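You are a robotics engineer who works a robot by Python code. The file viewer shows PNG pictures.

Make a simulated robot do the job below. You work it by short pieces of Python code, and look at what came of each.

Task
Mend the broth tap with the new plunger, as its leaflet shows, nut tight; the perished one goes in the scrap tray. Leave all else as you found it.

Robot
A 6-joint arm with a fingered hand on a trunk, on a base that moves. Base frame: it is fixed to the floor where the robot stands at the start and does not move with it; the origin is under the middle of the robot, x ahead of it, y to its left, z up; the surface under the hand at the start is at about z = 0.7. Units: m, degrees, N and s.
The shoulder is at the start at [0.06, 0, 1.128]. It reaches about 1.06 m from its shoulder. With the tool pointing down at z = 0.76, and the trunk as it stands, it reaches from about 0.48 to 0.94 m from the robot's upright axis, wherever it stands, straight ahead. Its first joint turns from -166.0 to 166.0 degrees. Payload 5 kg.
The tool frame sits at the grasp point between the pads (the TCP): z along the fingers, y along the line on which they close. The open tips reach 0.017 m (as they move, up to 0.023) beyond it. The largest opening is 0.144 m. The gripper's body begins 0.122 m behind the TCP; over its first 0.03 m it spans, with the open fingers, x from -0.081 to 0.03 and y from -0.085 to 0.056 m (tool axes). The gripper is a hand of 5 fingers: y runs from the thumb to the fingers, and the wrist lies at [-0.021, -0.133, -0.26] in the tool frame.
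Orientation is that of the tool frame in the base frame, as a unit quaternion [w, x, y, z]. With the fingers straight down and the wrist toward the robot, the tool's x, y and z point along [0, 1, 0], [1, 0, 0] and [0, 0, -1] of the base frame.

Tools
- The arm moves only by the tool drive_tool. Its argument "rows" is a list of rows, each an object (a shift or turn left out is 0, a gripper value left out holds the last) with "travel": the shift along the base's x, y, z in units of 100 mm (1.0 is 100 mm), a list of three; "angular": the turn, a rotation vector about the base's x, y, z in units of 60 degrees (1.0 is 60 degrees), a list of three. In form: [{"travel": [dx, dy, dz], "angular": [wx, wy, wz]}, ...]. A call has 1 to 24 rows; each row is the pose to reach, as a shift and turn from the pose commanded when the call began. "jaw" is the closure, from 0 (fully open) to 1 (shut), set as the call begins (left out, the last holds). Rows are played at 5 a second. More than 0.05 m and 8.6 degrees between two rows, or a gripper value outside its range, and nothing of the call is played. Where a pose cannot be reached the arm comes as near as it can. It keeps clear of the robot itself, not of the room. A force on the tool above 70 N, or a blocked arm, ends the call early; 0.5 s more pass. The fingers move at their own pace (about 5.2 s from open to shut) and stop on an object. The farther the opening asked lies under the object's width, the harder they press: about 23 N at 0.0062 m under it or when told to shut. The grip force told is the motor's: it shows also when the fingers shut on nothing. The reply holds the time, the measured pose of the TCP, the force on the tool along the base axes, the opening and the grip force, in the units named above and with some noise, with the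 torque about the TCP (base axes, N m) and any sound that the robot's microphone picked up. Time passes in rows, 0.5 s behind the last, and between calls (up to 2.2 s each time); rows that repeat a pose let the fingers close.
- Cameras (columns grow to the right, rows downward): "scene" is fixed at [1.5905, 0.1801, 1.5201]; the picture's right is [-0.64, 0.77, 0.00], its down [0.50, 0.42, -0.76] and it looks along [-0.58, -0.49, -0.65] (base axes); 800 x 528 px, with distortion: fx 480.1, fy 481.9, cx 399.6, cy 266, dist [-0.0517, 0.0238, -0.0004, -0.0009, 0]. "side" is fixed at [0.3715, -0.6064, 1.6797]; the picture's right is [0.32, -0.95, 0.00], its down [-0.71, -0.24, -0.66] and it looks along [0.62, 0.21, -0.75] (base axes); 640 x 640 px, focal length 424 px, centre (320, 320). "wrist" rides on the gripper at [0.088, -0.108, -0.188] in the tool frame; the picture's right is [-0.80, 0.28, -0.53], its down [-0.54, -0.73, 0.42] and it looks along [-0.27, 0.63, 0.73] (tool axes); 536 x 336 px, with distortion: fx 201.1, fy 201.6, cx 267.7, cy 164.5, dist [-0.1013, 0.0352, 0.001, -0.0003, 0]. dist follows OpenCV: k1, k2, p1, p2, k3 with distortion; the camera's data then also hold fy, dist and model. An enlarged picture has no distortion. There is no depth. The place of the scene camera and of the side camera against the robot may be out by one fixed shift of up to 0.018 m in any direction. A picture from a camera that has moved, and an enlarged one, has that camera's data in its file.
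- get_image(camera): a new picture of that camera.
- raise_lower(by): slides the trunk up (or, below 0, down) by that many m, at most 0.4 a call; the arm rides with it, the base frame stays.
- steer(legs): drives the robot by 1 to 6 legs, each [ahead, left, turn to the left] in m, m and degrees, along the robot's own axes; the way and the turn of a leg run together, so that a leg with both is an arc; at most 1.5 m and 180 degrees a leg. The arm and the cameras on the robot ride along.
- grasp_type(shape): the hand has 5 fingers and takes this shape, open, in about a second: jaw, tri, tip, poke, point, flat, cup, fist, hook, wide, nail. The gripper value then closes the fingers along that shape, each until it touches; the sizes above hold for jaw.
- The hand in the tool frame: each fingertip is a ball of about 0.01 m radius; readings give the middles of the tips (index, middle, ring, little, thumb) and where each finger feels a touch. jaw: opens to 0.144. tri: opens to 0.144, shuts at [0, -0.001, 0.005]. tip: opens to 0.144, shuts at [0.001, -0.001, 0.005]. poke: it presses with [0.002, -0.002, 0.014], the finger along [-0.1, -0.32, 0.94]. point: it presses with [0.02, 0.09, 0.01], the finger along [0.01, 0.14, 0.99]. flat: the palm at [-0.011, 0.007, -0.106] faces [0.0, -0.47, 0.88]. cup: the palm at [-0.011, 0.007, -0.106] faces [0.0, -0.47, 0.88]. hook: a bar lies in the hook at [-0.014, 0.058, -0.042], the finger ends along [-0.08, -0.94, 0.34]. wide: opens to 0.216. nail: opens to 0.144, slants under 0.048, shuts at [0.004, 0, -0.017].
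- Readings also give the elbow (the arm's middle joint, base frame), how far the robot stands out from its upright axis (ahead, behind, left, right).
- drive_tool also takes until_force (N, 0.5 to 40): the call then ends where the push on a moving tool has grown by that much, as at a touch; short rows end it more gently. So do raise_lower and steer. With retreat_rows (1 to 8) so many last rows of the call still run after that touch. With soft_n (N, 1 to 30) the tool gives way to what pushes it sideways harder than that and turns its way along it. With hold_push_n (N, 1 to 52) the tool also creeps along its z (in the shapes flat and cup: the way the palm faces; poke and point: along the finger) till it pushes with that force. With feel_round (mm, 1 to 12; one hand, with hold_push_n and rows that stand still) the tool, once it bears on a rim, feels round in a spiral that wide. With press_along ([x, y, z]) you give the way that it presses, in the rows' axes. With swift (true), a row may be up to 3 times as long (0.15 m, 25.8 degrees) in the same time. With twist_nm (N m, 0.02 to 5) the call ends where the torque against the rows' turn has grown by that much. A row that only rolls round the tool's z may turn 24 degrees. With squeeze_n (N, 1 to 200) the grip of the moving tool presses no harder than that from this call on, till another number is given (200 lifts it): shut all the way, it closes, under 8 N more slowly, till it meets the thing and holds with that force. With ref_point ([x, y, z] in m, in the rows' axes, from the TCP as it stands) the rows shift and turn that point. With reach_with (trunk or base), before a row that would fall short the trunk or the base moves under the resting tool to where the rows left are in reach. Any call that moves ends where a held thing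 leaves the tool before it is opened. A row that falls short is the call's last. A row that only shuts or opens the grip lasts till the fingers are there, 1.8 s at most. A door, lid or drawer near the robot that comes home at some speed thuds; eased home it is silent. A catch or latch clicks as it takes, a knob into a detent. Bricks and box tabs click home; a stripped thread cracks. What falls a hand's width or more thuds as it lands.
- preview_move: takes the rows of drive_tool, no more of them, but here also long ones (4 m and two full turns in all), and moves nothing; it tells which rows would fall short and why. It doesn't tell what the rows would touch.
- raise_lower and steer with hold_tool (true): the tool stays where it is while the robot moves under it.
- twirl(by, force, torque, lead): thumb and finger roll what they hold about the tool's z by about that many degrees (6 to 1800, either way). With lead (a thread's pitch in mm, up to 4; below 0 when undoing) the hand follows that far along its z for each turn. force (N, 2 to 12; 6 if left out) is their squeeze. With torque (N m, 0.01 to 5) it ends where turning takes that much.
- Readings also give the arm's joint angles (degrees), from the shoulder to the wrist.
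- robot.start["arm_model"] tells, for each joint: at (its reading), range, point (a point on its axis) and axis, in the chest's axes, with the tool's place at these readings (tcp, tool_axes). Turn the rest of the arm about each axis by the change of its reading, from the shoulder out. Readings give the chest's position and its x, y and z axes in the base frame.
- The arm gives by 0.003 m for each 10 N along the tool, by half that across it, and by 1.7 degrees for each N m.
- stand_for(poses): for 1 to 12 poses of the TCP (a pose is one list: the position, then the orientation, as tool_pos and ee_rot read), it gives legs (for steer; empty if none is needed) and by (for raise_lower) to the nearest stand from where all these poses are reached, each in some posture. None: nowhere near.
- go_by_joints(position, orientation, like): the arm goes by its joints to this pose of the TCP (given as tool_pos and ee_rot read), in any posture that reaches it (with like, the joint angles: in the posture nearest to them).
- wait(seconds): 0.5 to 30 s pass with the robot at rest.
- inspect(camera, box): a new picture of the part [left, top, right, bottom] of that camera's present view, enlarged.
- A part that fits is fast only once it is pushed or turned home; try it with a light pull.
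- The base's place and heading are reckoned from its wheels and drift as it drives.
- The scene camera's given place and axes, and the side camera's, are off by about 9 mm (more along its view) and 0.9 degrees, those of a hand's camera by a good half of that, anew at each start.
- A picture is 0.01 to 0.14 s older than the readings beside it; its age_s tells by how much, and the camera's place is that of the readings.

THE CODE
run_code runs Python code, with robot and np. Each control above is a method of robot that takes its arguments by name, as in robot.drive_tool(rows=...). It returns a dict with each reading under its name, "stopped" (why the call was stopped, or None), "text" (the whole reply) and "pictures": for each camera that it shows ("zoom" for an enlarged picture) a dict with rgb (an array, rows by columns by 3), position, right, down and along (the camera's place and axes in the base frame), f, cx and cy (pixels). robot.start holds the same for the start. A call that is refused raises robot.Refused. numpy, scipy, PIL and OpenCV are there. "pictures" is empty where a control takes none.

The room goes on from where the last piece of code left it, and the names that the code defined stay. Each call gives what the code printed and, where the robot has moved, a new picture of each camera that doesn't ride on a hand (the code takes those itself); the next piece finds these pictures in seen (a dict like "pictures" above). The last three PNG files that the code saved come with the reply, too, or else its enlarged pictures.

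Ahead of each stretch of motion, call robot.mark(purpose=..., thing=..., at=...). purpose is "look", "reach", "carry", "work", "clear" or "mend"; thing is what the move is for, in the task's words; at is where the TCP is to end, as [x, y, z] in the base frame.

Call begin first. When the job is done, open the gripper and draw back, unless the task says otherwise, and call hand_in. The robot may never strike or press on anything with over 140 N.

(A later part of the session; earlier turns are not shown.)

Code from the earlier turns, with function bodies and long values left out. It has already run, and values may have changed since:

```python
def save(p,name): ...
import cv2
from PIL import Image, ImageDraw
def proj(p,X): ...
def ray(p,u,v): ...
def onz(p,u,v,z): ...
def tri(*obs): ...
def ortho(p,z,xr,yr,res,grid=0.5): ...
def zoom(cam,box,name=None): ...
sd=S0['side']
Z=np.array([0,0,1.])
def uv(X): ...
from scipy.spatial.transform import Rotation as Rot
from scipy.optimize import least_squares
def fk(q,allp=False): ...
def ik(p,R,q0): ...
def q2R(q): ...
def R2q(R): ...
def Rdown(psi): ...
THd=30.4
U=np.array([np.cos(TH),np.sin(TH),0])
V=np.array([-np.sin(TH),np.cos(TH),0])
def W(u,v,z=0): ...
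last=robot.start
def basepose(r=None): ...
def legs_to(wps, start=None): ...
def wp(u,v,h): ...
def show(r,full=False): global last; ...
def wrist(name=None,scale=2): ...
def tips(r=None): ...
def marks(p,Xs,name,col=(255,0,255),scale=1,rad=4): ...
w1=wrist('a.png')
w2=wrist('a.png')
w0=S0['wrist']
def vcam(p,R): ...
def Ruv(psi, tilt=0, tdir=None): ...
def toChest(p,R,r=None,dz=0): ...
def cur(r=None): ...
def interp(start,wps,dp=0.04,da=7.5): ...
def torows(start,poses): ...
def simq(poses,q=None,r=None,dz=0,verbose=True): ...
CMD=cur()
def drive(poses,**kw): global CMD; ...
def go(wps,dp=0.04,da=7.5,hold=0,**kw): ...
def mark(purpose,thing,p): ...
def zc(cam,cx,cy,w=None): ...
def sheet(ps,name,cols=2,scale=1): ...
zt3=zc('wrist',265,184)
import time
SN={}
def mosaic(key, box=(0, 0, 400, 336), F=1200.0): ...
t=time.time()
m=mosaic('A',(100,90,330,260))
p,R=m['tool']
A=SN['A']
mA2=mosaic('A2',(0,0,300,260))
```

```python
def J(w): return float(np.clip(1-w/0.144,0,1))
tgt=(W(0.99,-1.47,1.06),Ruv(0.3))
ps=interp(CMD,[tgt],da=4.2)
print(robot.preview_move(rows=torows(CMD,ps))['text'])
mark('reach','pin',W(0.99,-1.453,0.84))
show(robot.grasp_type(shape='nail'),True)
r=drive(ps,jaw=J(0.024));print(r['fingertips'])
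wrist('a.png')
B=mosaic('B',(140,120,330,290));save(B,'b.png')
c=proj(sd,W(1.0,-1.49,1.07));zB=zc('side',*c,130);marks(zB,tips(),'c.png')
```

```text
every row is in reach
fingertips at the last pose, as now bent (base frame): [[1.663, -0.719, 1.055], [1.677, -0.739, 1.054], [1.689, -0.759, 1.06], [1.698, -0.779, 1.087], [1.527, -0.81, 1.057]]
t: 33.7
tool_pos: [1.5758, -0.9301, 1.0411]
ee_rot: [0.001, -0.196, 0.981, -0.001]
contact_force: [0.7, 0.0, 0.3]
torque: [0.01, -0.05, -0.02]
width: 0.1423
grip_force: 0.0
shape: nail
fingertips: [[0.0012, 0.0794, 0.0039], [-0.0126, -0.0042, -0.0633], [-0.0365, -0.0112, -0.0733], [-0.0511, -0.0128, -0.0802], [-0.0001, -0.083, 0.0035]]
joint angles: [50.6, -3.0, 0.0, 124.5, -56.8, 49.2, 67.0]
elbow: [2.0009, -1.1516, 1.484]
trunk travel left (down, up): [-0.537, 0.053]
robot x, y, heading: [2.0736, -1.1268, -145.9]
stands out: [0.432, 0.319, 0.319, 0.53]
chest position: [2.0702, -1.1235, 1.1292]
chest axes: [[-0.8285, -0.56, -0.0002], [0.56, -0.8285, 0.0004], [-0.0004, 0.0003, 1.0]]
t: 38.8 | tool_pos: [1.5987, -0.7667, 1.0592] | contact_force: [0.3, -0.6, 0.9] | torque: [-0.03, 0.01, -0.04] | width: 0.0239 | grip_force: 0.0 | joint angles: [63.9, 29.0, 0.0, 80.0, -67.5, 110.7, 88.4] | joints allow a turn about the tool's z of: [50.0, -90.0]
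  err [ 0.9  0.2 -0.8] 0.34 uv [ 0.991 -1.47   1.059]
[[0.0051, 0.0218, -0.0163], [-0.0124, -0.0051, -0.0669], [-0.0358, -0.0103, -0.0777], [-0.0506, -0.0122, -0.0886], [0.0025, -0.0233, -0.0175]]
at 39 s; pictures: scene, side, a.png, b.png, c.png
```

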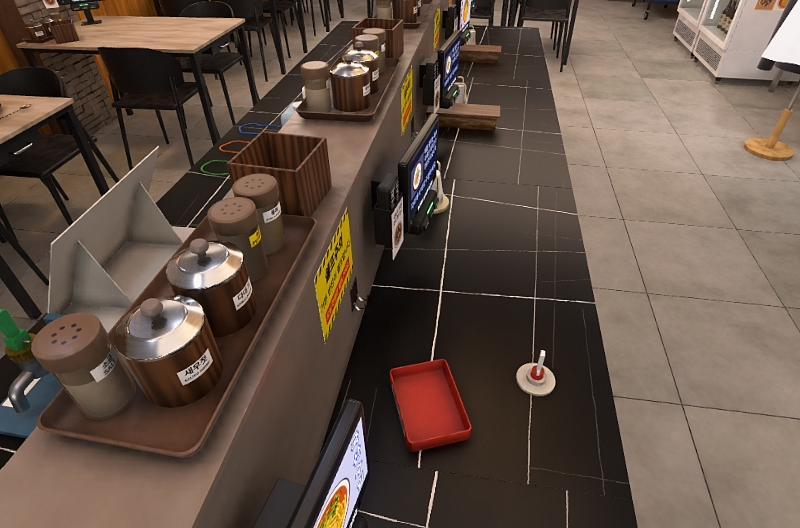

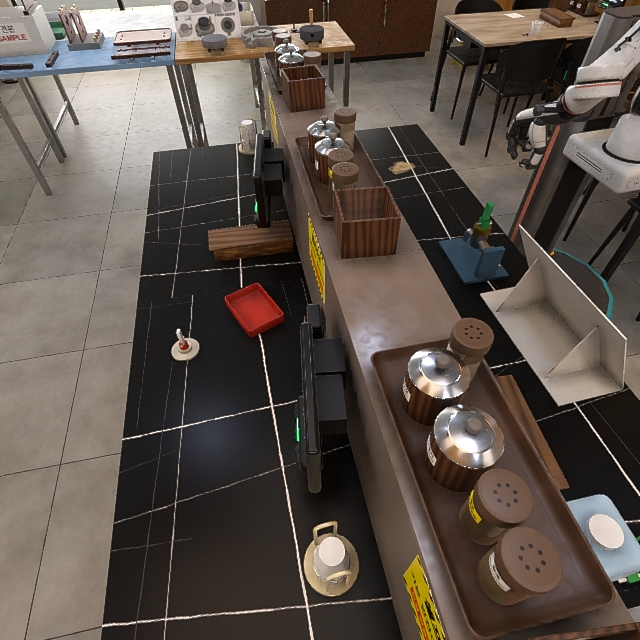

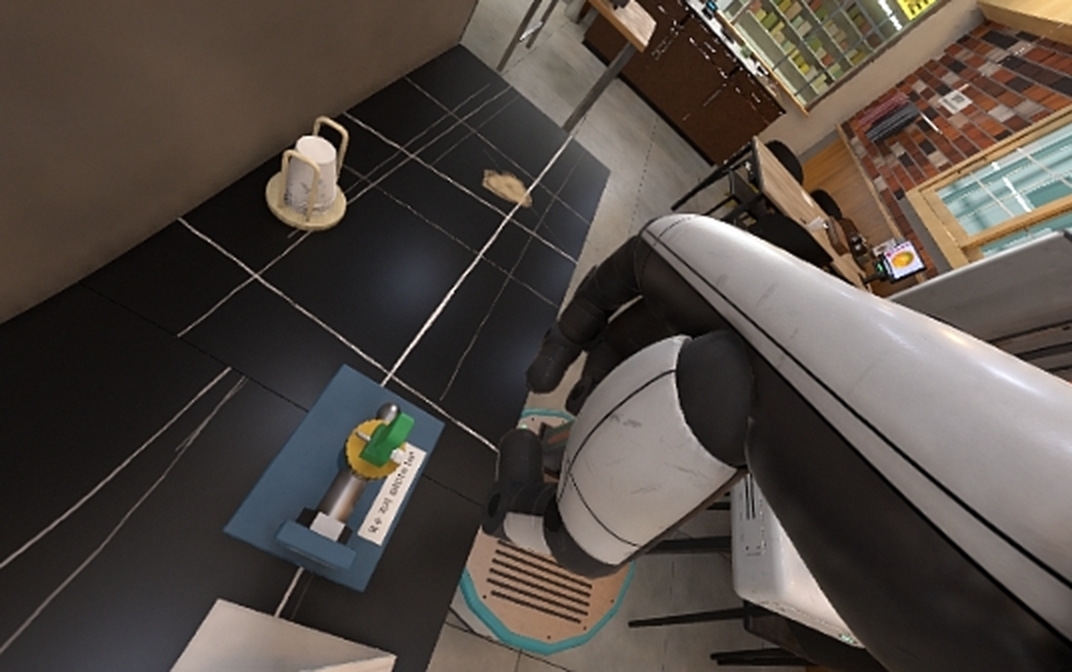

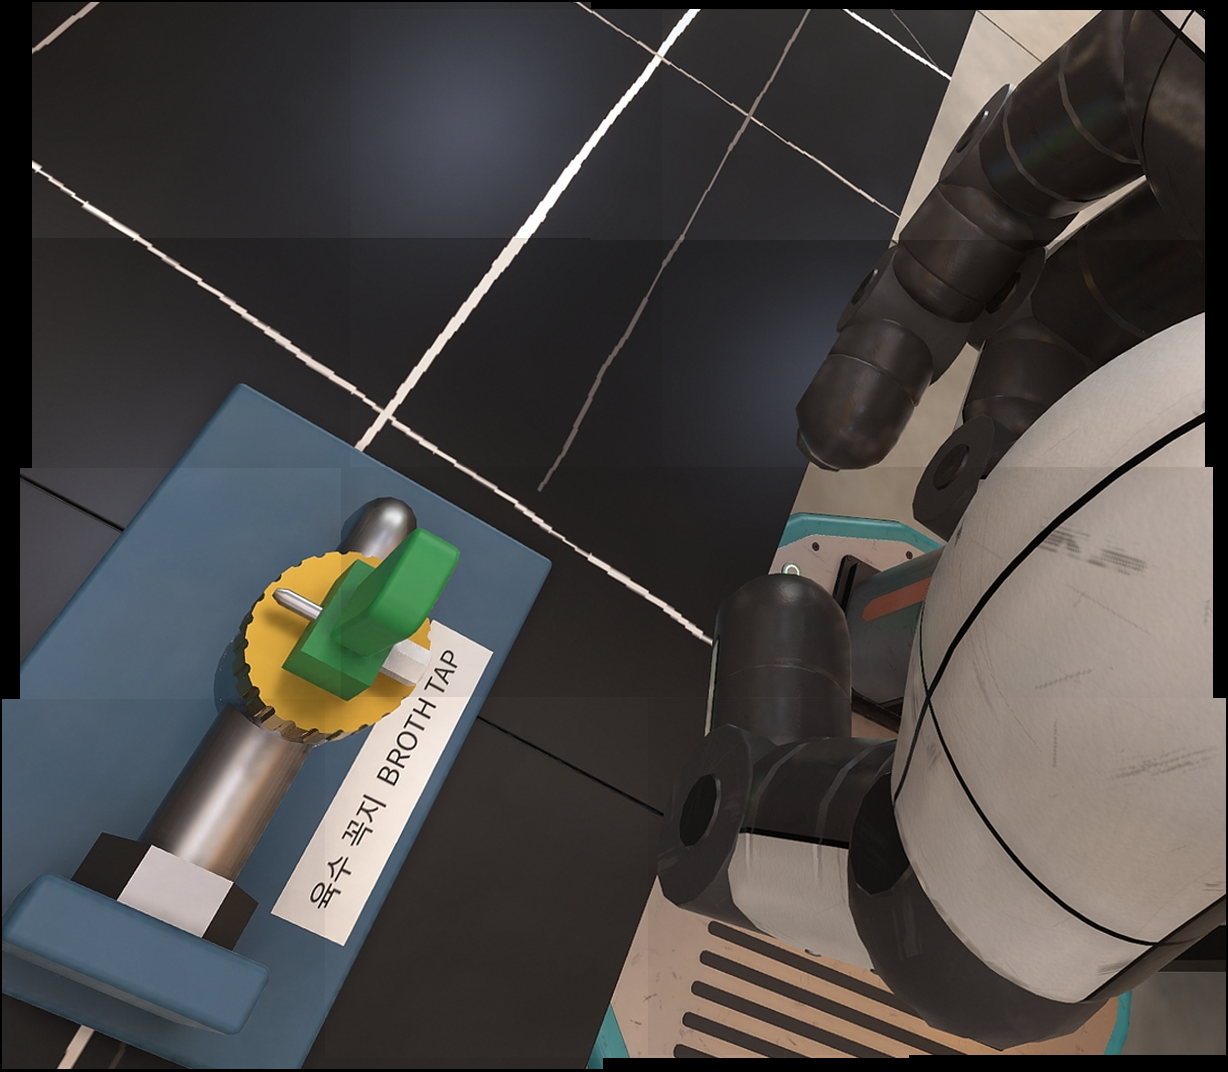

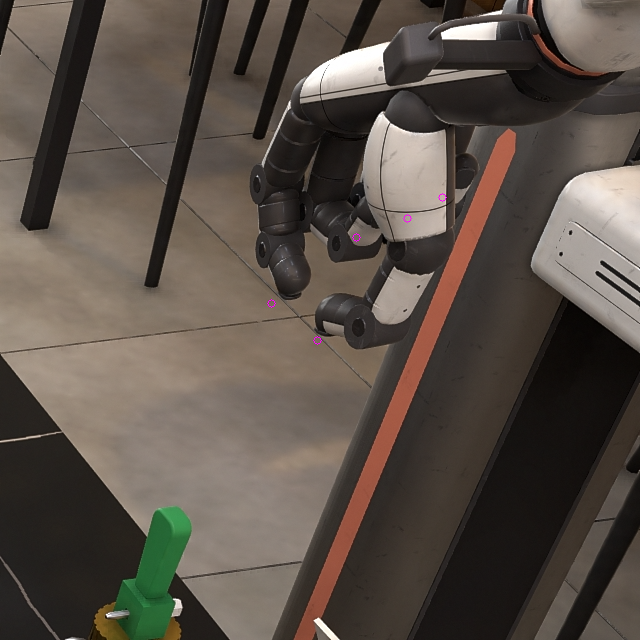

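```python
print(proj(B,tips()[[0,4]]))
B2=mosaic('B2',(60,0,330,336))
OBS={}  # (view,name)->(x,y,sigma)
def add(view,d,s=1.5):
    for k,a in d.items(): OBS[(view,k)]=(a[0],a[1],a[2] if len(a)>2 else s)
def crops(items,name,half=24,sc=5,cols=6):
    ims=[]
    for p,a,lab in items:
        M=np.array([[sc,0,half*sc-sc*a[0]],[0,sc,half*sc-sc*a[1]]],float)
        im=cv2.warpAffine(p['rgb'],M,(2*half*sc,2*half*sc),flags=cv2.INTER_CUBIC).astype(float)
        im=np.ascontiguousarray(np.clip(255*(im/max(im.max(),1))**0.75,0,255).astype(np.uint8));c=half*sc
        for d in ((1,0),(-1,0),(0,1),(0,-1)): cv2.line(im,(c+d[0]*5,c+d[1]*5),(c+d[0]*25,c+d[1]*25),(255,0,255),1)
        cv2.putText(im,'%s %.0f,%.0f'%(lab,a[0],a[1]),(3,14),0,0.45,(255,255,0),1);im[-1]=255;im[:,-1]=255;ims.append(im)
    sheet(ims,name,cols)
def check(views,name='a.png'): crops([(SN[v],o,v+':'+k) for (v,k),o in OBS.items() if v in views],name)
add('A',{'L1':(813,715),'L2':(1032,803),'L3':(1020,862),'L4':(793,774),'kb_mm':(1058,586),'kt_mp':(1103,526),'kt_mm':(1095,570),'kb_pm':(1139,620,3),'kt_pm':(1153,599),'hex1':(895,572),'hex2':(912,574)})
add('B',{'L1':(271,913),'L2':(433,620),'L3':(493,652),'L4':(344,946),'kb_mp':(282,665),'kb_mm':(345,700),'kt_mp':(299,649),'kt_mm':(366,684),'kt_pp':(358,560),'hex3':(152,845),'hex2':(233,882)})
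check(['A','B'])
```

```text
[[889.03653484 397.96925363]
 [837.65990958 616.02499752]]
at 39 s; pictures: a.png
```

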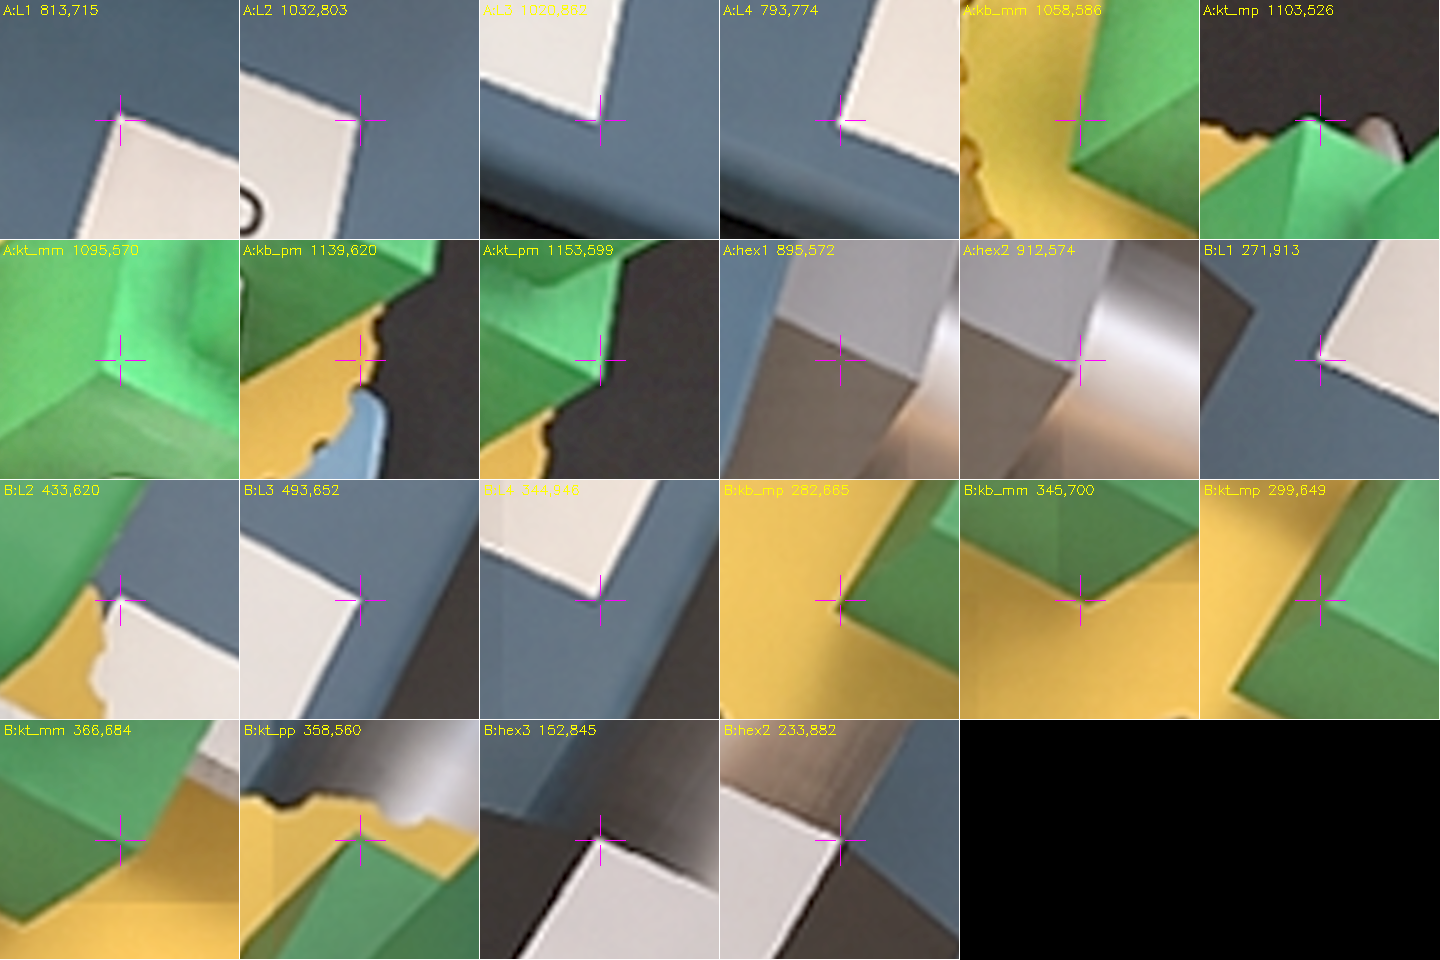

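```python
add('A',{'L1':(812.7,713.5),'L2':(1031.5,802.5),'L3':(1020,863),'L4':(792.3,774.6),'kb_mm':(1055.8,595.7),'kt_mp':(1100.5,525),'kt_mm':(1091.6,572),'kt_pm':(1153.3,602.7),'hex2':(910.4,576.2)},1.0)
del OBS[('A','kb_pm')],OBS[('A','hex1')]
add('B',{'L1':(270.5,913),'L2':(432.5,619),'L3':(493.2,652),'L4':(343.7,946.2),'kb_mp':(281,667),'kb_mm':(346.3,700.7),'kt_mp':(300.3,649.7),'kt_mm':(370,686,2),'kt_pp':(357.6,558.3),'hex3':(151.5,844.4),'hex2':(233.3,881.3)},1.0)
print(B2['rgb'].shape,B2['cx'],B2['cy'],B['cx'],B['cy'],mA2['rgb'].shape,mA2['cx'],mA2['cy'])
sheet([B2],'a.png',1,0.5);sheet([mA2],'b.png',1,0.5)
crops([(B,(850,418),'idx'),(B,(783,640),'th'),(B,(400,660),'head'),(A,(1098,615),'head')],'c.png',half=80,sc=4,cols=2)
```

```text
(2156, 1767, 3) 1345.0 1060.0 825.0 277.0 (1672, 1945, 3) 1717.0 1060.0
at 39 s; pictures: a.png, b.png, c.png
```

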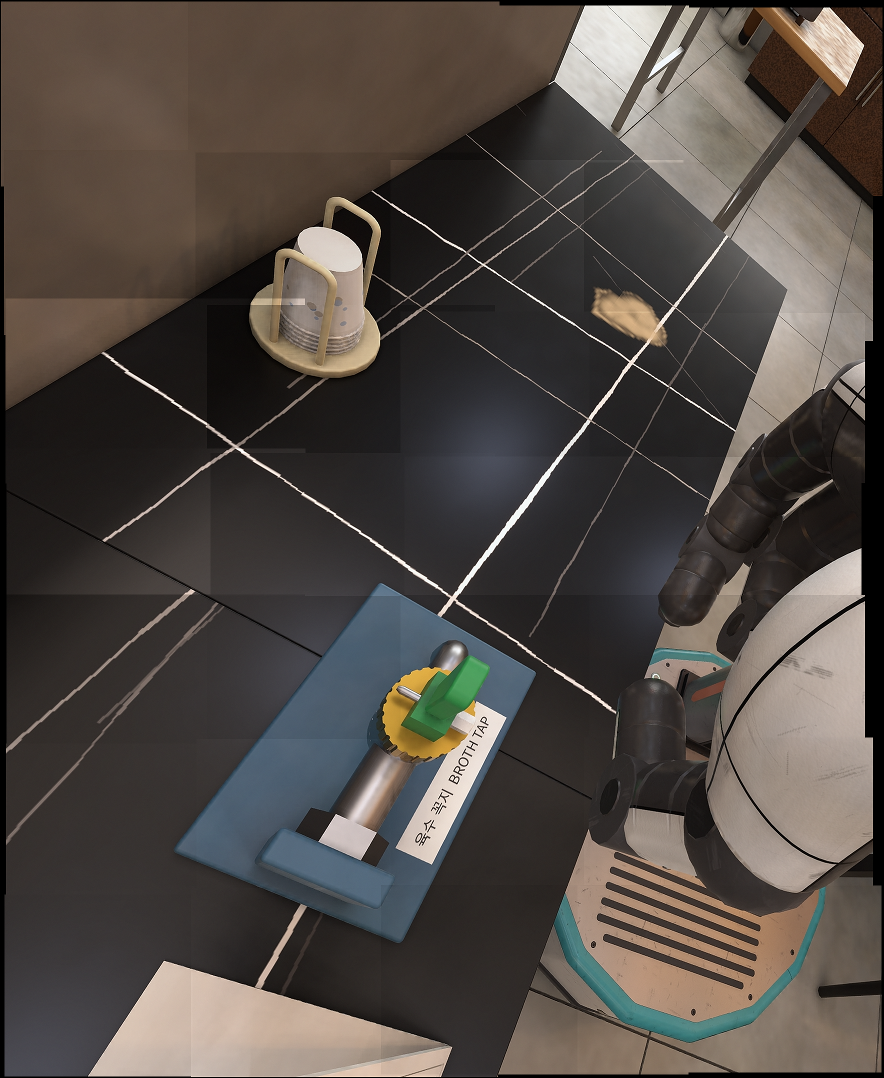

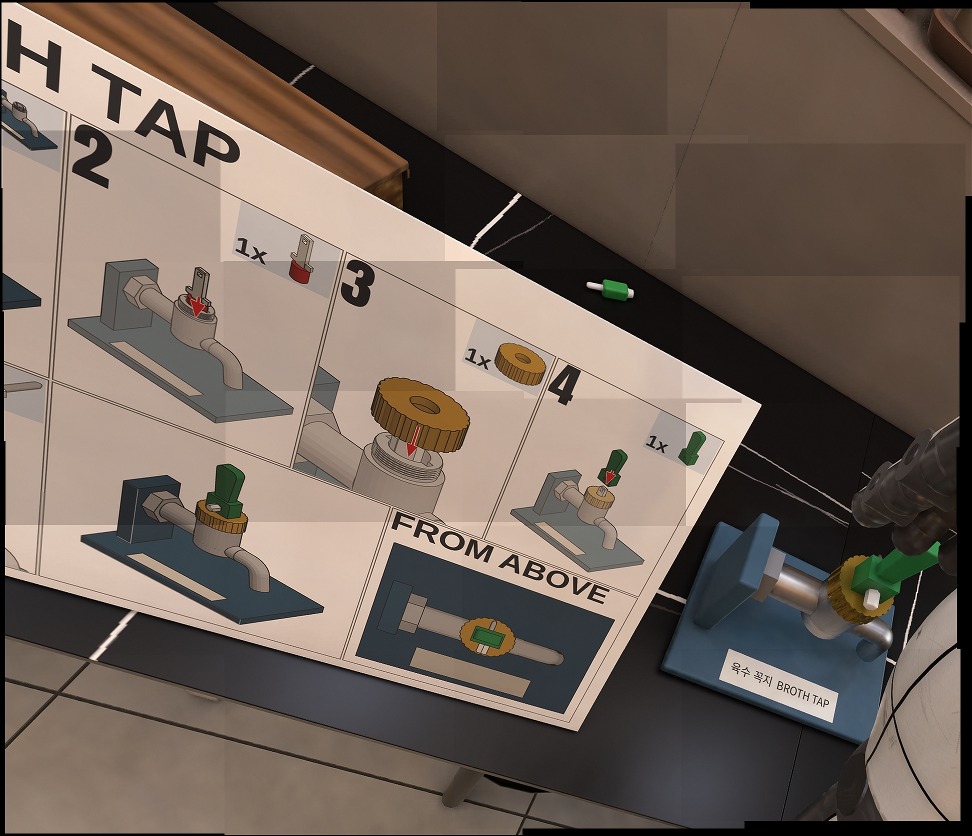

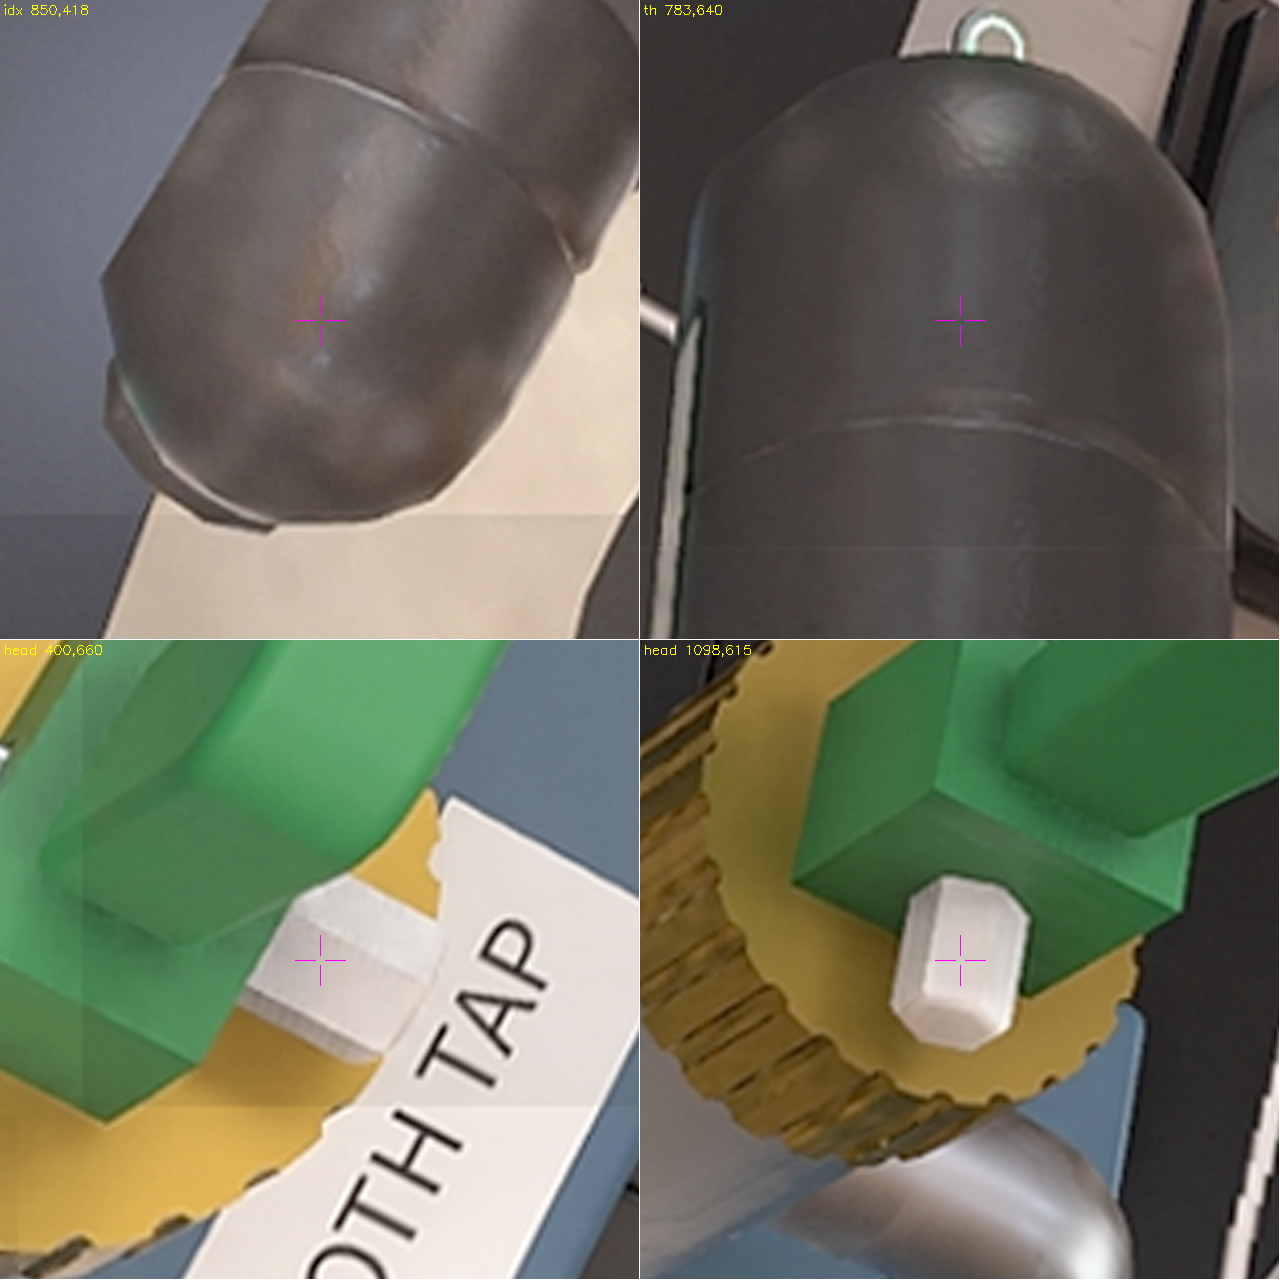

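```python
def addm(view,src,d,s=1.5):
    dx=SN[view]['cx']-SN[src]['cx'];dy=SN[view]['cy']-SN[src]['cy']
    add(view,{k:(a[0]+dx,a[1]+dy)+tuple(a[2:]) for k,a in d.items()},s)
cand=[(A,(1078,361),'Cw'),(B2,(208,1082),'Cw'),(A,(907,386),'Cg'),(B2,(196,1444),'Cg'),(A,(877,227),'brd'),(B2,(902,2094),'brd'),
(B2,(1110,165),'Cend1'),(B2,(1574,579),'Cend2'),(B2,(20,818),'div'),(B2,(1000,2144),'edge'),(B2,(908,1200),'Cx'),(B2,(472,894),'Cx2'),
(mA2,(460,27),'div'),(A,(1102,242),'Cds'),(mA2,(20,1274),'edge'),(A,(700,1058),'edge'),(A,(925,1025),'seam'),(B2,(20,984),'seam'),(B,(650,808),'seam'),(B,(540,490),'Cge'),(B2,(1262,726),'Cx3'),(B2,(1178,840),'Cx4'),(A,(1100,430),'idxA'),(A,(1185,485),'midA')]
crops(cand,'a.png')
```

```text
at 39 s; pictures: a.png
```

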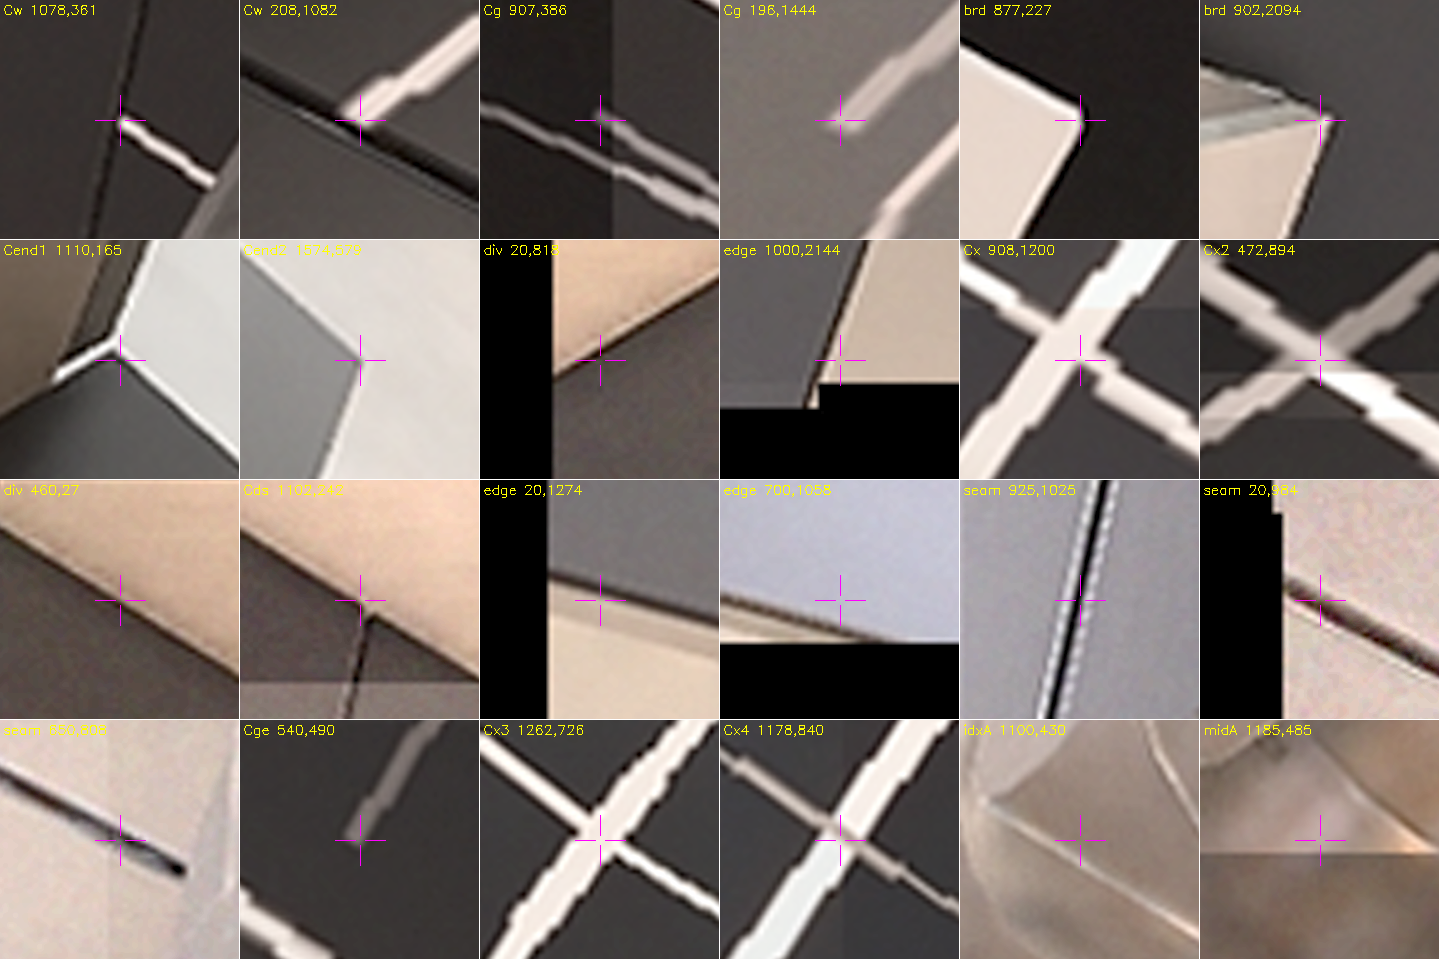

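```python
add('A',{'Cw':(1077.5,361),'Cg':(906.5,385),'brd':(877.3,226.3,2),'seam#1':(924.6,1025),'edge#1':(700,1063.5),'div#1':(1104,244.3),'seam#2':(1103.6,245)})
addm('A','A2',{'div#2':(460,27),'edge#2':(20,1272)})
addm('B','B2',{'Cw':(206,1082),'Cg':(196,1445.5),'brd':(903.5,2093.3,2),'Cend1':(1108.6,163.6),'Cend2':(1574,579),'div#1':(20,816.5),'edge#1':(994.5,2144),'edge#2':(1574,579),'div#2':(1107.6,162.6),'Cx':(905.6,1196.4),'Cx2':(471.5,893.5),'seam#1':(20,984.5),'Cx3':(1262,726),'Cx4':(1177.6,839.2)})
add('B',{'seam#2':(650,807.2),'Cge':(538.3,490.5)})
FT=[('B',0,(847.5,420.5),52),('B',4,(782.5,641),68)]
def rz(a): c,s=np.cos(np.radians(a)),np.sin(np.radians(a));return np.array([[c,-s,0],[s,c,0],[0,0,1]])
MUV=np.stack([U,V,Z],1)
PAR={'mp':np.zeros(3),'mr':np.zeros(3),'zc':np.array([0.7]),'cn':np.array([0.3,-1.625,-1.075,1.03]),
     'lab':np.array([0.99,-1.495,0.712,0.3,0.06,0.015]),'blk':np.array([0.992,-1.436,0.3,0.017,0.011,0.85,0.87])}
STANCE={};HELD={}
def camfix(c,P=None,key=None):
    P=P or PAR
    M=np.stack([c['right'],c['down'],c['along']],1);M=Rot.from_matrix(M).as_matrix()
    pos=c['position']+M@P['mp'];M=M@Rot.from_rotvec(P['mr']).as_matrix()
    if key and 'v_'+key in P:
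        d=P['v_'+key];Rd=Rot.from_rotvec(d[3:]).as_matrix();t=c['tool'][0]
        pos=t+d[:3]+Rd@(pos-t);M=Rd@M
    o=dict(c);o.update(position=pos,right=M[:,0],down=M[:,1],along=M[:,2]);return o
def s2b(X,st,P=None):  # world (u,v,z) -> base frame of stance st
    P=P or PAR
    if st:
        s=P['s_%d'%st];c0_=np.array([1.0,-1.43,0.8]);X=Rot.from_rotvec(s[3:]).apply(np.asarray(X)-c0_)+c0_+s[:3]
    return np.asarray(X)@MUV.T
def b2s(X,st,P=None):
    P=P or PAR;X=np.asarray(X)@MUV
    if st:
        s=P['s_%d'%st];c0_=np.array([1.0,-1.43,0.8]);X=Rot.from_rotvec(s[3:]).inv().apply(X-c0_-s[:3])+c0_
    return X
def point(k,P=None):
    P=P or PAR
    if k[0]=='L' and len(k)==2:
        l=P['lab'];sx,sy={'1':(-1,1),'2':(1,1),'3':(1,-1),'4':(-1,-1)}[k[1]];return l[:3]+rz(l[3])@[sx*l[4],sy*l[5],0]
    if k[:3] in('kb_','kt_'):
        b=P['blk'];sg={'m':-1,'p':1};return np.array([b[0],b[1],b[5] if k[1]=='b' else b[6]])+rz(b[2])@[sg[k[3]]*b[3],sg[k[4]]*b[4],0]
    if k[0]=='C': return np.r_[P['p_'+k],P['zc']]
    return P['p_'+k]
SV=[0.0003,np.radians(0.08)];SFT=4.0
def resid(P,lab=False):
    r=[];L=[];C={v:camfix(SN[v],P,v) for v in {v for v,_ in OBS}}
    for (v,k),o in OBS.items():
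        c=C[v];st=STANCE.get(v,0)
        if '#' in k:
            t=k.split('#')[0];cn=P['cn'];Rr=rz(cn[0]);o0=np.array([1.0,-1.43,0])
            a={'edge':[0,cn[1]+1.43,0],'div':[0,cn[2]+1.43,0],'seam':[cn[3]-1,0,0]}[t];d=[0,1,0] if t=='seam' else [1,0,0]
            X0=o0+Rr@a+P['zc'][0]*Z;x=proj(c,s2b(np.array([X0,X0+0.05*Rr@d]),st,P));e=x[1]-x[0];e/=np.linalg.norm(e)
            r.append([((o[0]-x[0,0])*e[1]-(o[1]-x[0,1])*e[0])/o[2]])
        else: r.append((proj(c,s2b(point(k,P),st,P))-o[:2])/o[2])
        L.append((v,k))
    for v,i,o,rad in FT:
        c=camfix(SN[v],P);t=SN[v]['tool'];r.append((proj(c,t[0]+t[1]@SN[v]['ft'][i])-o)/SFT);L.append((v,'ft%d'%i))
    r+= [P['mp']/0.004,P['mr']/np.radians(0.5)];L+=['mp','mr']
    for v in C: r+=[P['v_'+v][:3]/SV[0],P['v_'+v][3:]/SV[1]];L+=['vt'+v,'vr'+v]
    for k in P:
        if k.startswith('s_'): r.append(P[k][2:5]/[0.002,0.002,0.002]);L.append(k)
    return list(zip(L,r)) if lab else np.concatenate(r)
def BA(verbose=True,thr=1.5):
    global PAR,SIG
    for (v,k),o in OBS.items():
        PAR.setdefault('v_'+v,np.zeros(6));st=STANCE.get(v,0)
        if st: PAR.setdefault('s_%d'%st,np.zeros(6))
        if '#' in k or (k[0]=='L' and len(k)==2) or k[:3] in('kb_','kt_') or 'p_'+k in PAR: continue
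        if k[0]=='C': PAR['p_'+k]=b2s(onz(camfix(SN[v]),o[0],o[1],0.7),st)[:2]
        else:
            ob=[(camfix(SN[vv]),oo[0],oo[1]) for (vv,kk),oo in OBS.items() if kk==k and STANCE.get(vv,0)==st]
            PAR['p_'+k]=b2s(tri(*ob)[0] if len(ob)>1 else onz(*ob[0],0.82),st)
    keys=list(PAR);sz=np.cumsum([0]+[len(PAR[k]) for k in keys]);un=lambda x:{k:x[sz[i]:sz[i+1]] for i,k in enumerate(keys)}
    x0=np.concatenate([PAR[k] for k in keys])
    s=least_squares(lambda x:np.r_[resid(un(x)),(x-x0)*0.05],x0,x_scale='jac',loss='soft_l1',f_scale=2,max_nfev=40)
    PAR=un(s.x);SIG=un(np.sqrt(np.diag(np.linalg.inv(s.jac.T@s.jac))))
    if verbose:
        print('cost',s.cost)
        for k in keys:
            if not k.startswith(('v_','p_C')): print(k,np.round(PAR[k],4),'+-',np.round(SIG[k],4))
        for l,r in resid(PAR,True):
            if np.max(np.abs(r))>thr: print('  res',l,np.round(r,1))
np.set_printoptions(suppress=True,linewidth=160)
BA()
```

```text
cost 189.31316053236887
mp [ 0.0079 -0.0043  0.0001] +- [0.0008 0.001  0.0028]
mr [-0.0017  0.0037  0.0006] +- [0.003  0.003  0.0046]
zc [0.6933] +- [0.0036]
cn [-0.1185 -1.6218 -1.0609  1.0382] +- [0.3273 0.0008 0.0048 0.0013]
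lab [ 0.9987 -1.4879  0.712  -0.0824  0.0611  0.0153] +- [0.0008 0.001  0.0029 0.3546 0.0005 0.0002]
blk [ 0.9988 -1.4292 -0.1227  0.0153  0.0113  0.8444  0.8719] +- [0.001  0.0011 0.5423 0.0002 0.0002 0.0019 0.0017]
p_hex2 [ 0.9316 -1.4421  0.8118] +- [0.0012 0.0011 0.0021]
p_hex3 [ 0.9307 -1.415   0.821 ] +- [ 2.0113  1.316  19.855 ]
p_brd [ 0.87   -1.4623  1.0337] +- [0.0014 0.0011 0.0023]
  res ('A', 'brd') [90.5  3.3]
  res mp [ 2.  -1.1  0. ]
at 39 s; pictures: none, as the robot has not moved
```

```python
del OBS[('A','brd')],OBS[('B','brd')],PAR['p_brd']
BA()
def CF(k): return camfix(SN[k],PAR,k)
def onplane(c,a,axis,val,st=0):
    o,d=ray(c,a[0],a[1]);o2=b2s(o,st);d2=b2s(o+d,st)-o2
    return o2+d2*(val-o2[axis])/d2[axis]
ut=PAR['blk'][0]
print('pin tip B',onplane(CF('B'),(274,594),0,ut),'head end A',onplane(CF('A'),(1096.3,629.5),0,ut),'tip A',onplane(CF('A'),(1114,526.5),0,ut))
print('head top vertex end B',onplane(CF('B'),(426,665),0,ut), 'A',onplane(CF('A'),(1097,623),0,ut))
def circ(c,r,z,n=48): a=np.linspace(0,2*np.pi,n+1);return np.stack([c[0]+r*np.cos(a),c[1]+r*np.sin(a),np.full(n+1,z)],1)
def box(c,a,b,z0,z1,yaw=0):
    q=[np.array([c[0],c[1],0])+rz(yaw)@[sx*a,sy*b,0] for sx,sy in((-1,-1),(1,-1),(1,1),(-1,1),(-1,-1))]
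    return [np.array(q)+z0*Z,np.array(q)+z1*Z]+[np.array([x+z0*Z,x+z1*Z]) for x in q[:4]]
def pinmodel(sh,ax,up,hl=0.016,hr=0.0058,sl=0.038,sr=0.0025):
    sh=np.array(sh,float);ax=np.array(ax,float);ax/=np.linalg.norm(ax);s=np.cross(ax,up);s/=np.linalg.norm(s);up=np.cross(s,ax)
    hx=np.array([up*np.cos(a)+s*np.sin(a) for a in np.radians(np.arange(0,361,60))])
    return [sh+hx*hr,sh-ax*hl+hx*hr]+[np.array([sh+h*hr,sh-ax*hl+h*hr]) for h in hx[:6]]+[np.array([sh,sh+ax*sl]),sh+ax*(sl-0.005)+hx*sr]
def overlay(c,lines,ctr,half=130,sc=3,st=0,gamma=0.8,base=False):
    f=(lambda x:np.asarray(x)) if base else (lambda x:s2b(x,st))
    a=proj(c,f(ctr));M=np.array([[sc,0,half*sc-sc*a[0]],[0,sc,half*sc-sc*a[1]]],float);n=int(2*half*sc)
    im=cv2.warpAffine(c['rgb'],M,(n,n),flags=cv2.INTER_CUBIC);im=np.ascontiguousarray((255*(im/255.)**gamma).astype(np.uint8))
    for l in lines:
        x=proj(c,f(l))@M[:,:2].T+M[:,2];cv2.polylines(im,[np.round(x*16).astype(np.int32)],False,(255,0,255),1,cv2.LINE_AA,4)
    cv2.putText(im,'origin %.1f,%.1f /%g'%(a[0]-half,a[1]-half,sc),(3,14),0,0.5,(0,255,255),1)
    return im
b=PAR['blk']
mod=box(b[:2],b[3],b[4],b[5],b[6],b[2])+[circ(b,0.03,b[5]-0.001),circ(b,0.03,b[5]-0.021)]+pinmodel([b[0],b[1]-b[4],0.858],[0,1,0],Z)+box(b[:2],0.013,0.007,b[6],b[6]+0.06)
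sheet([overlay(CF(k),mod,[b[0],b[1],0.86]) for k in 'AB'],'a.png')
```

```text
cost 5.1584845524856
mp [ 0.0078 -0.0041  0.0007] +- [0.0008 0.001  0.0028]
mr [-0.0005  0.0027 -0.0043] +- [0.003  0.003  0.0045]
zc [0.6955] +- [0.0035]
cn [ 0.1887 -1.6213 -1.064   1.0371] +- [0.3272 0.0007 0.0047 0.0013]
lab [ 0.9982 -1.4882  0.7139  0.2219  0.0609  0.0153] +- [0.0008 0.0009 0.0028 0.3549 0.0005 0.0002]
blk [ 0.9981 -1.4294  0.0535  0.0152  0.0112  0.8456  0.8728] +- [0.001  0.0011 0.5393 0.0002 0.0002 0.0018 0.0016]
p_hex2 [ 0.9313 -1.4427  0.8129] +- [0.0012 0.0011 0.002 ]
p_hex3 [ 0.9304 -1.4158  0.8211] +- [ 1.9899  1.3398 19.8556]
  res mp [ 2.  -1.   0.2]
pin tip B [ 0.99811687 -1.40420663  0.85418318] head end A [ 0.99811687 -1.45439448  0.85761013] tip A [ 0.99811687 -1.40276433  0.85610675]
head top vertex end B [ 0.99811687 -1.4538269   0.86357076] A [ 0.99811687 -1.45118933  0.85717478]
at 39 s; pictures: a.png
```

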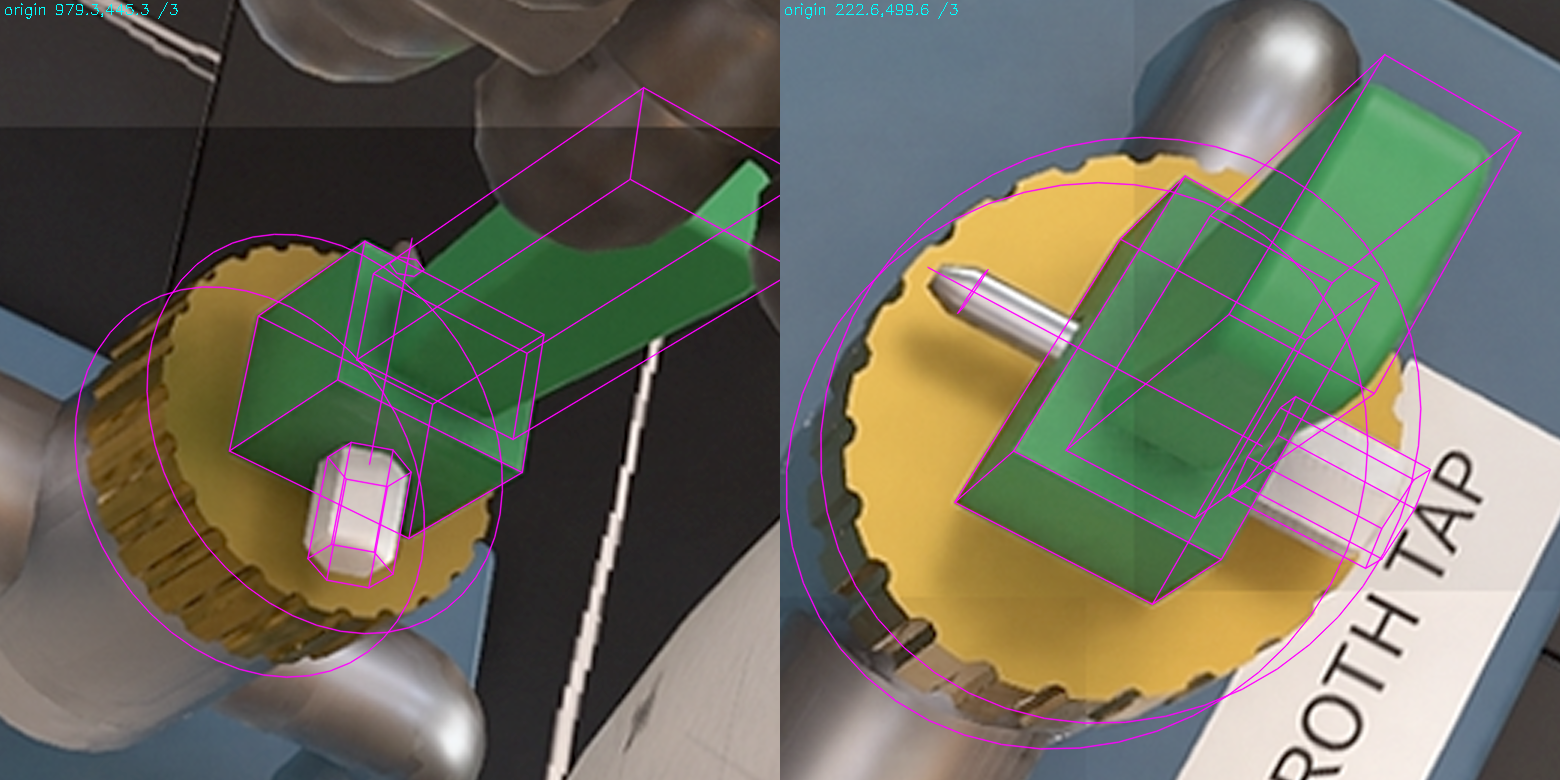

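```python
def trunk(by,**kw):
    global CMD
    r=show(robot.raise_lower(by=by,**kw));m=cur(r)
    if not kw.get('hold_tool'): CMD=(CMD[0]+by*Z,CMD[1])
    print('  err',np.round((m[0]-CMD[0])*1000,1),r['stopped'],uv(m[0]));return r
mark('reach','pin',W(0.998,-1.4556,0.841))
trunk(-0.16)
C=mosaic('C',(110,110,330,336));save(C,'a.png')
names=['L1','L2','L3','L4','kb_mp','kb_mm','kb_pp','kt_mp','kt_mm','kt_pp','hex2','hex3','Cx','Cge']
def predict(view,names,name='b.png',half=24):
    c=camfix(SN[view],PAR,view);PRED.clear()
    for k in names:
        a=proj(c,s2b(point(k),STANCE.get(view,0)))
        if 5<a[0]<c['rgb'].shape[1]-5 and 5<a[1]<c['rgb'].shape[0]-5: PRED[k]=np.round(a)
    crops([(c,a,k) for k,a in PRED.items()],name,half=half,sc=120//half)
PRED={}
predict('C',names)
```

```text
t: 41.3 | tool_pos: [1.5975, -0.7678, 0.8999] | contact_force: [-0.1, 0.1, -0.4] | torque: [0.0, -0.02, -0.02] | width: 0.0239 | grip_force: 0.0 | joint angles: [63.9, 29.0, 0.0, 79.9, -67.5, 110.8, 88.4]
  err [-0.3 -0.9 -0.1] None [ 0.989 -1.471  0.9  ]
at 41 s; pictures: scene, side, a.png, b.png
```

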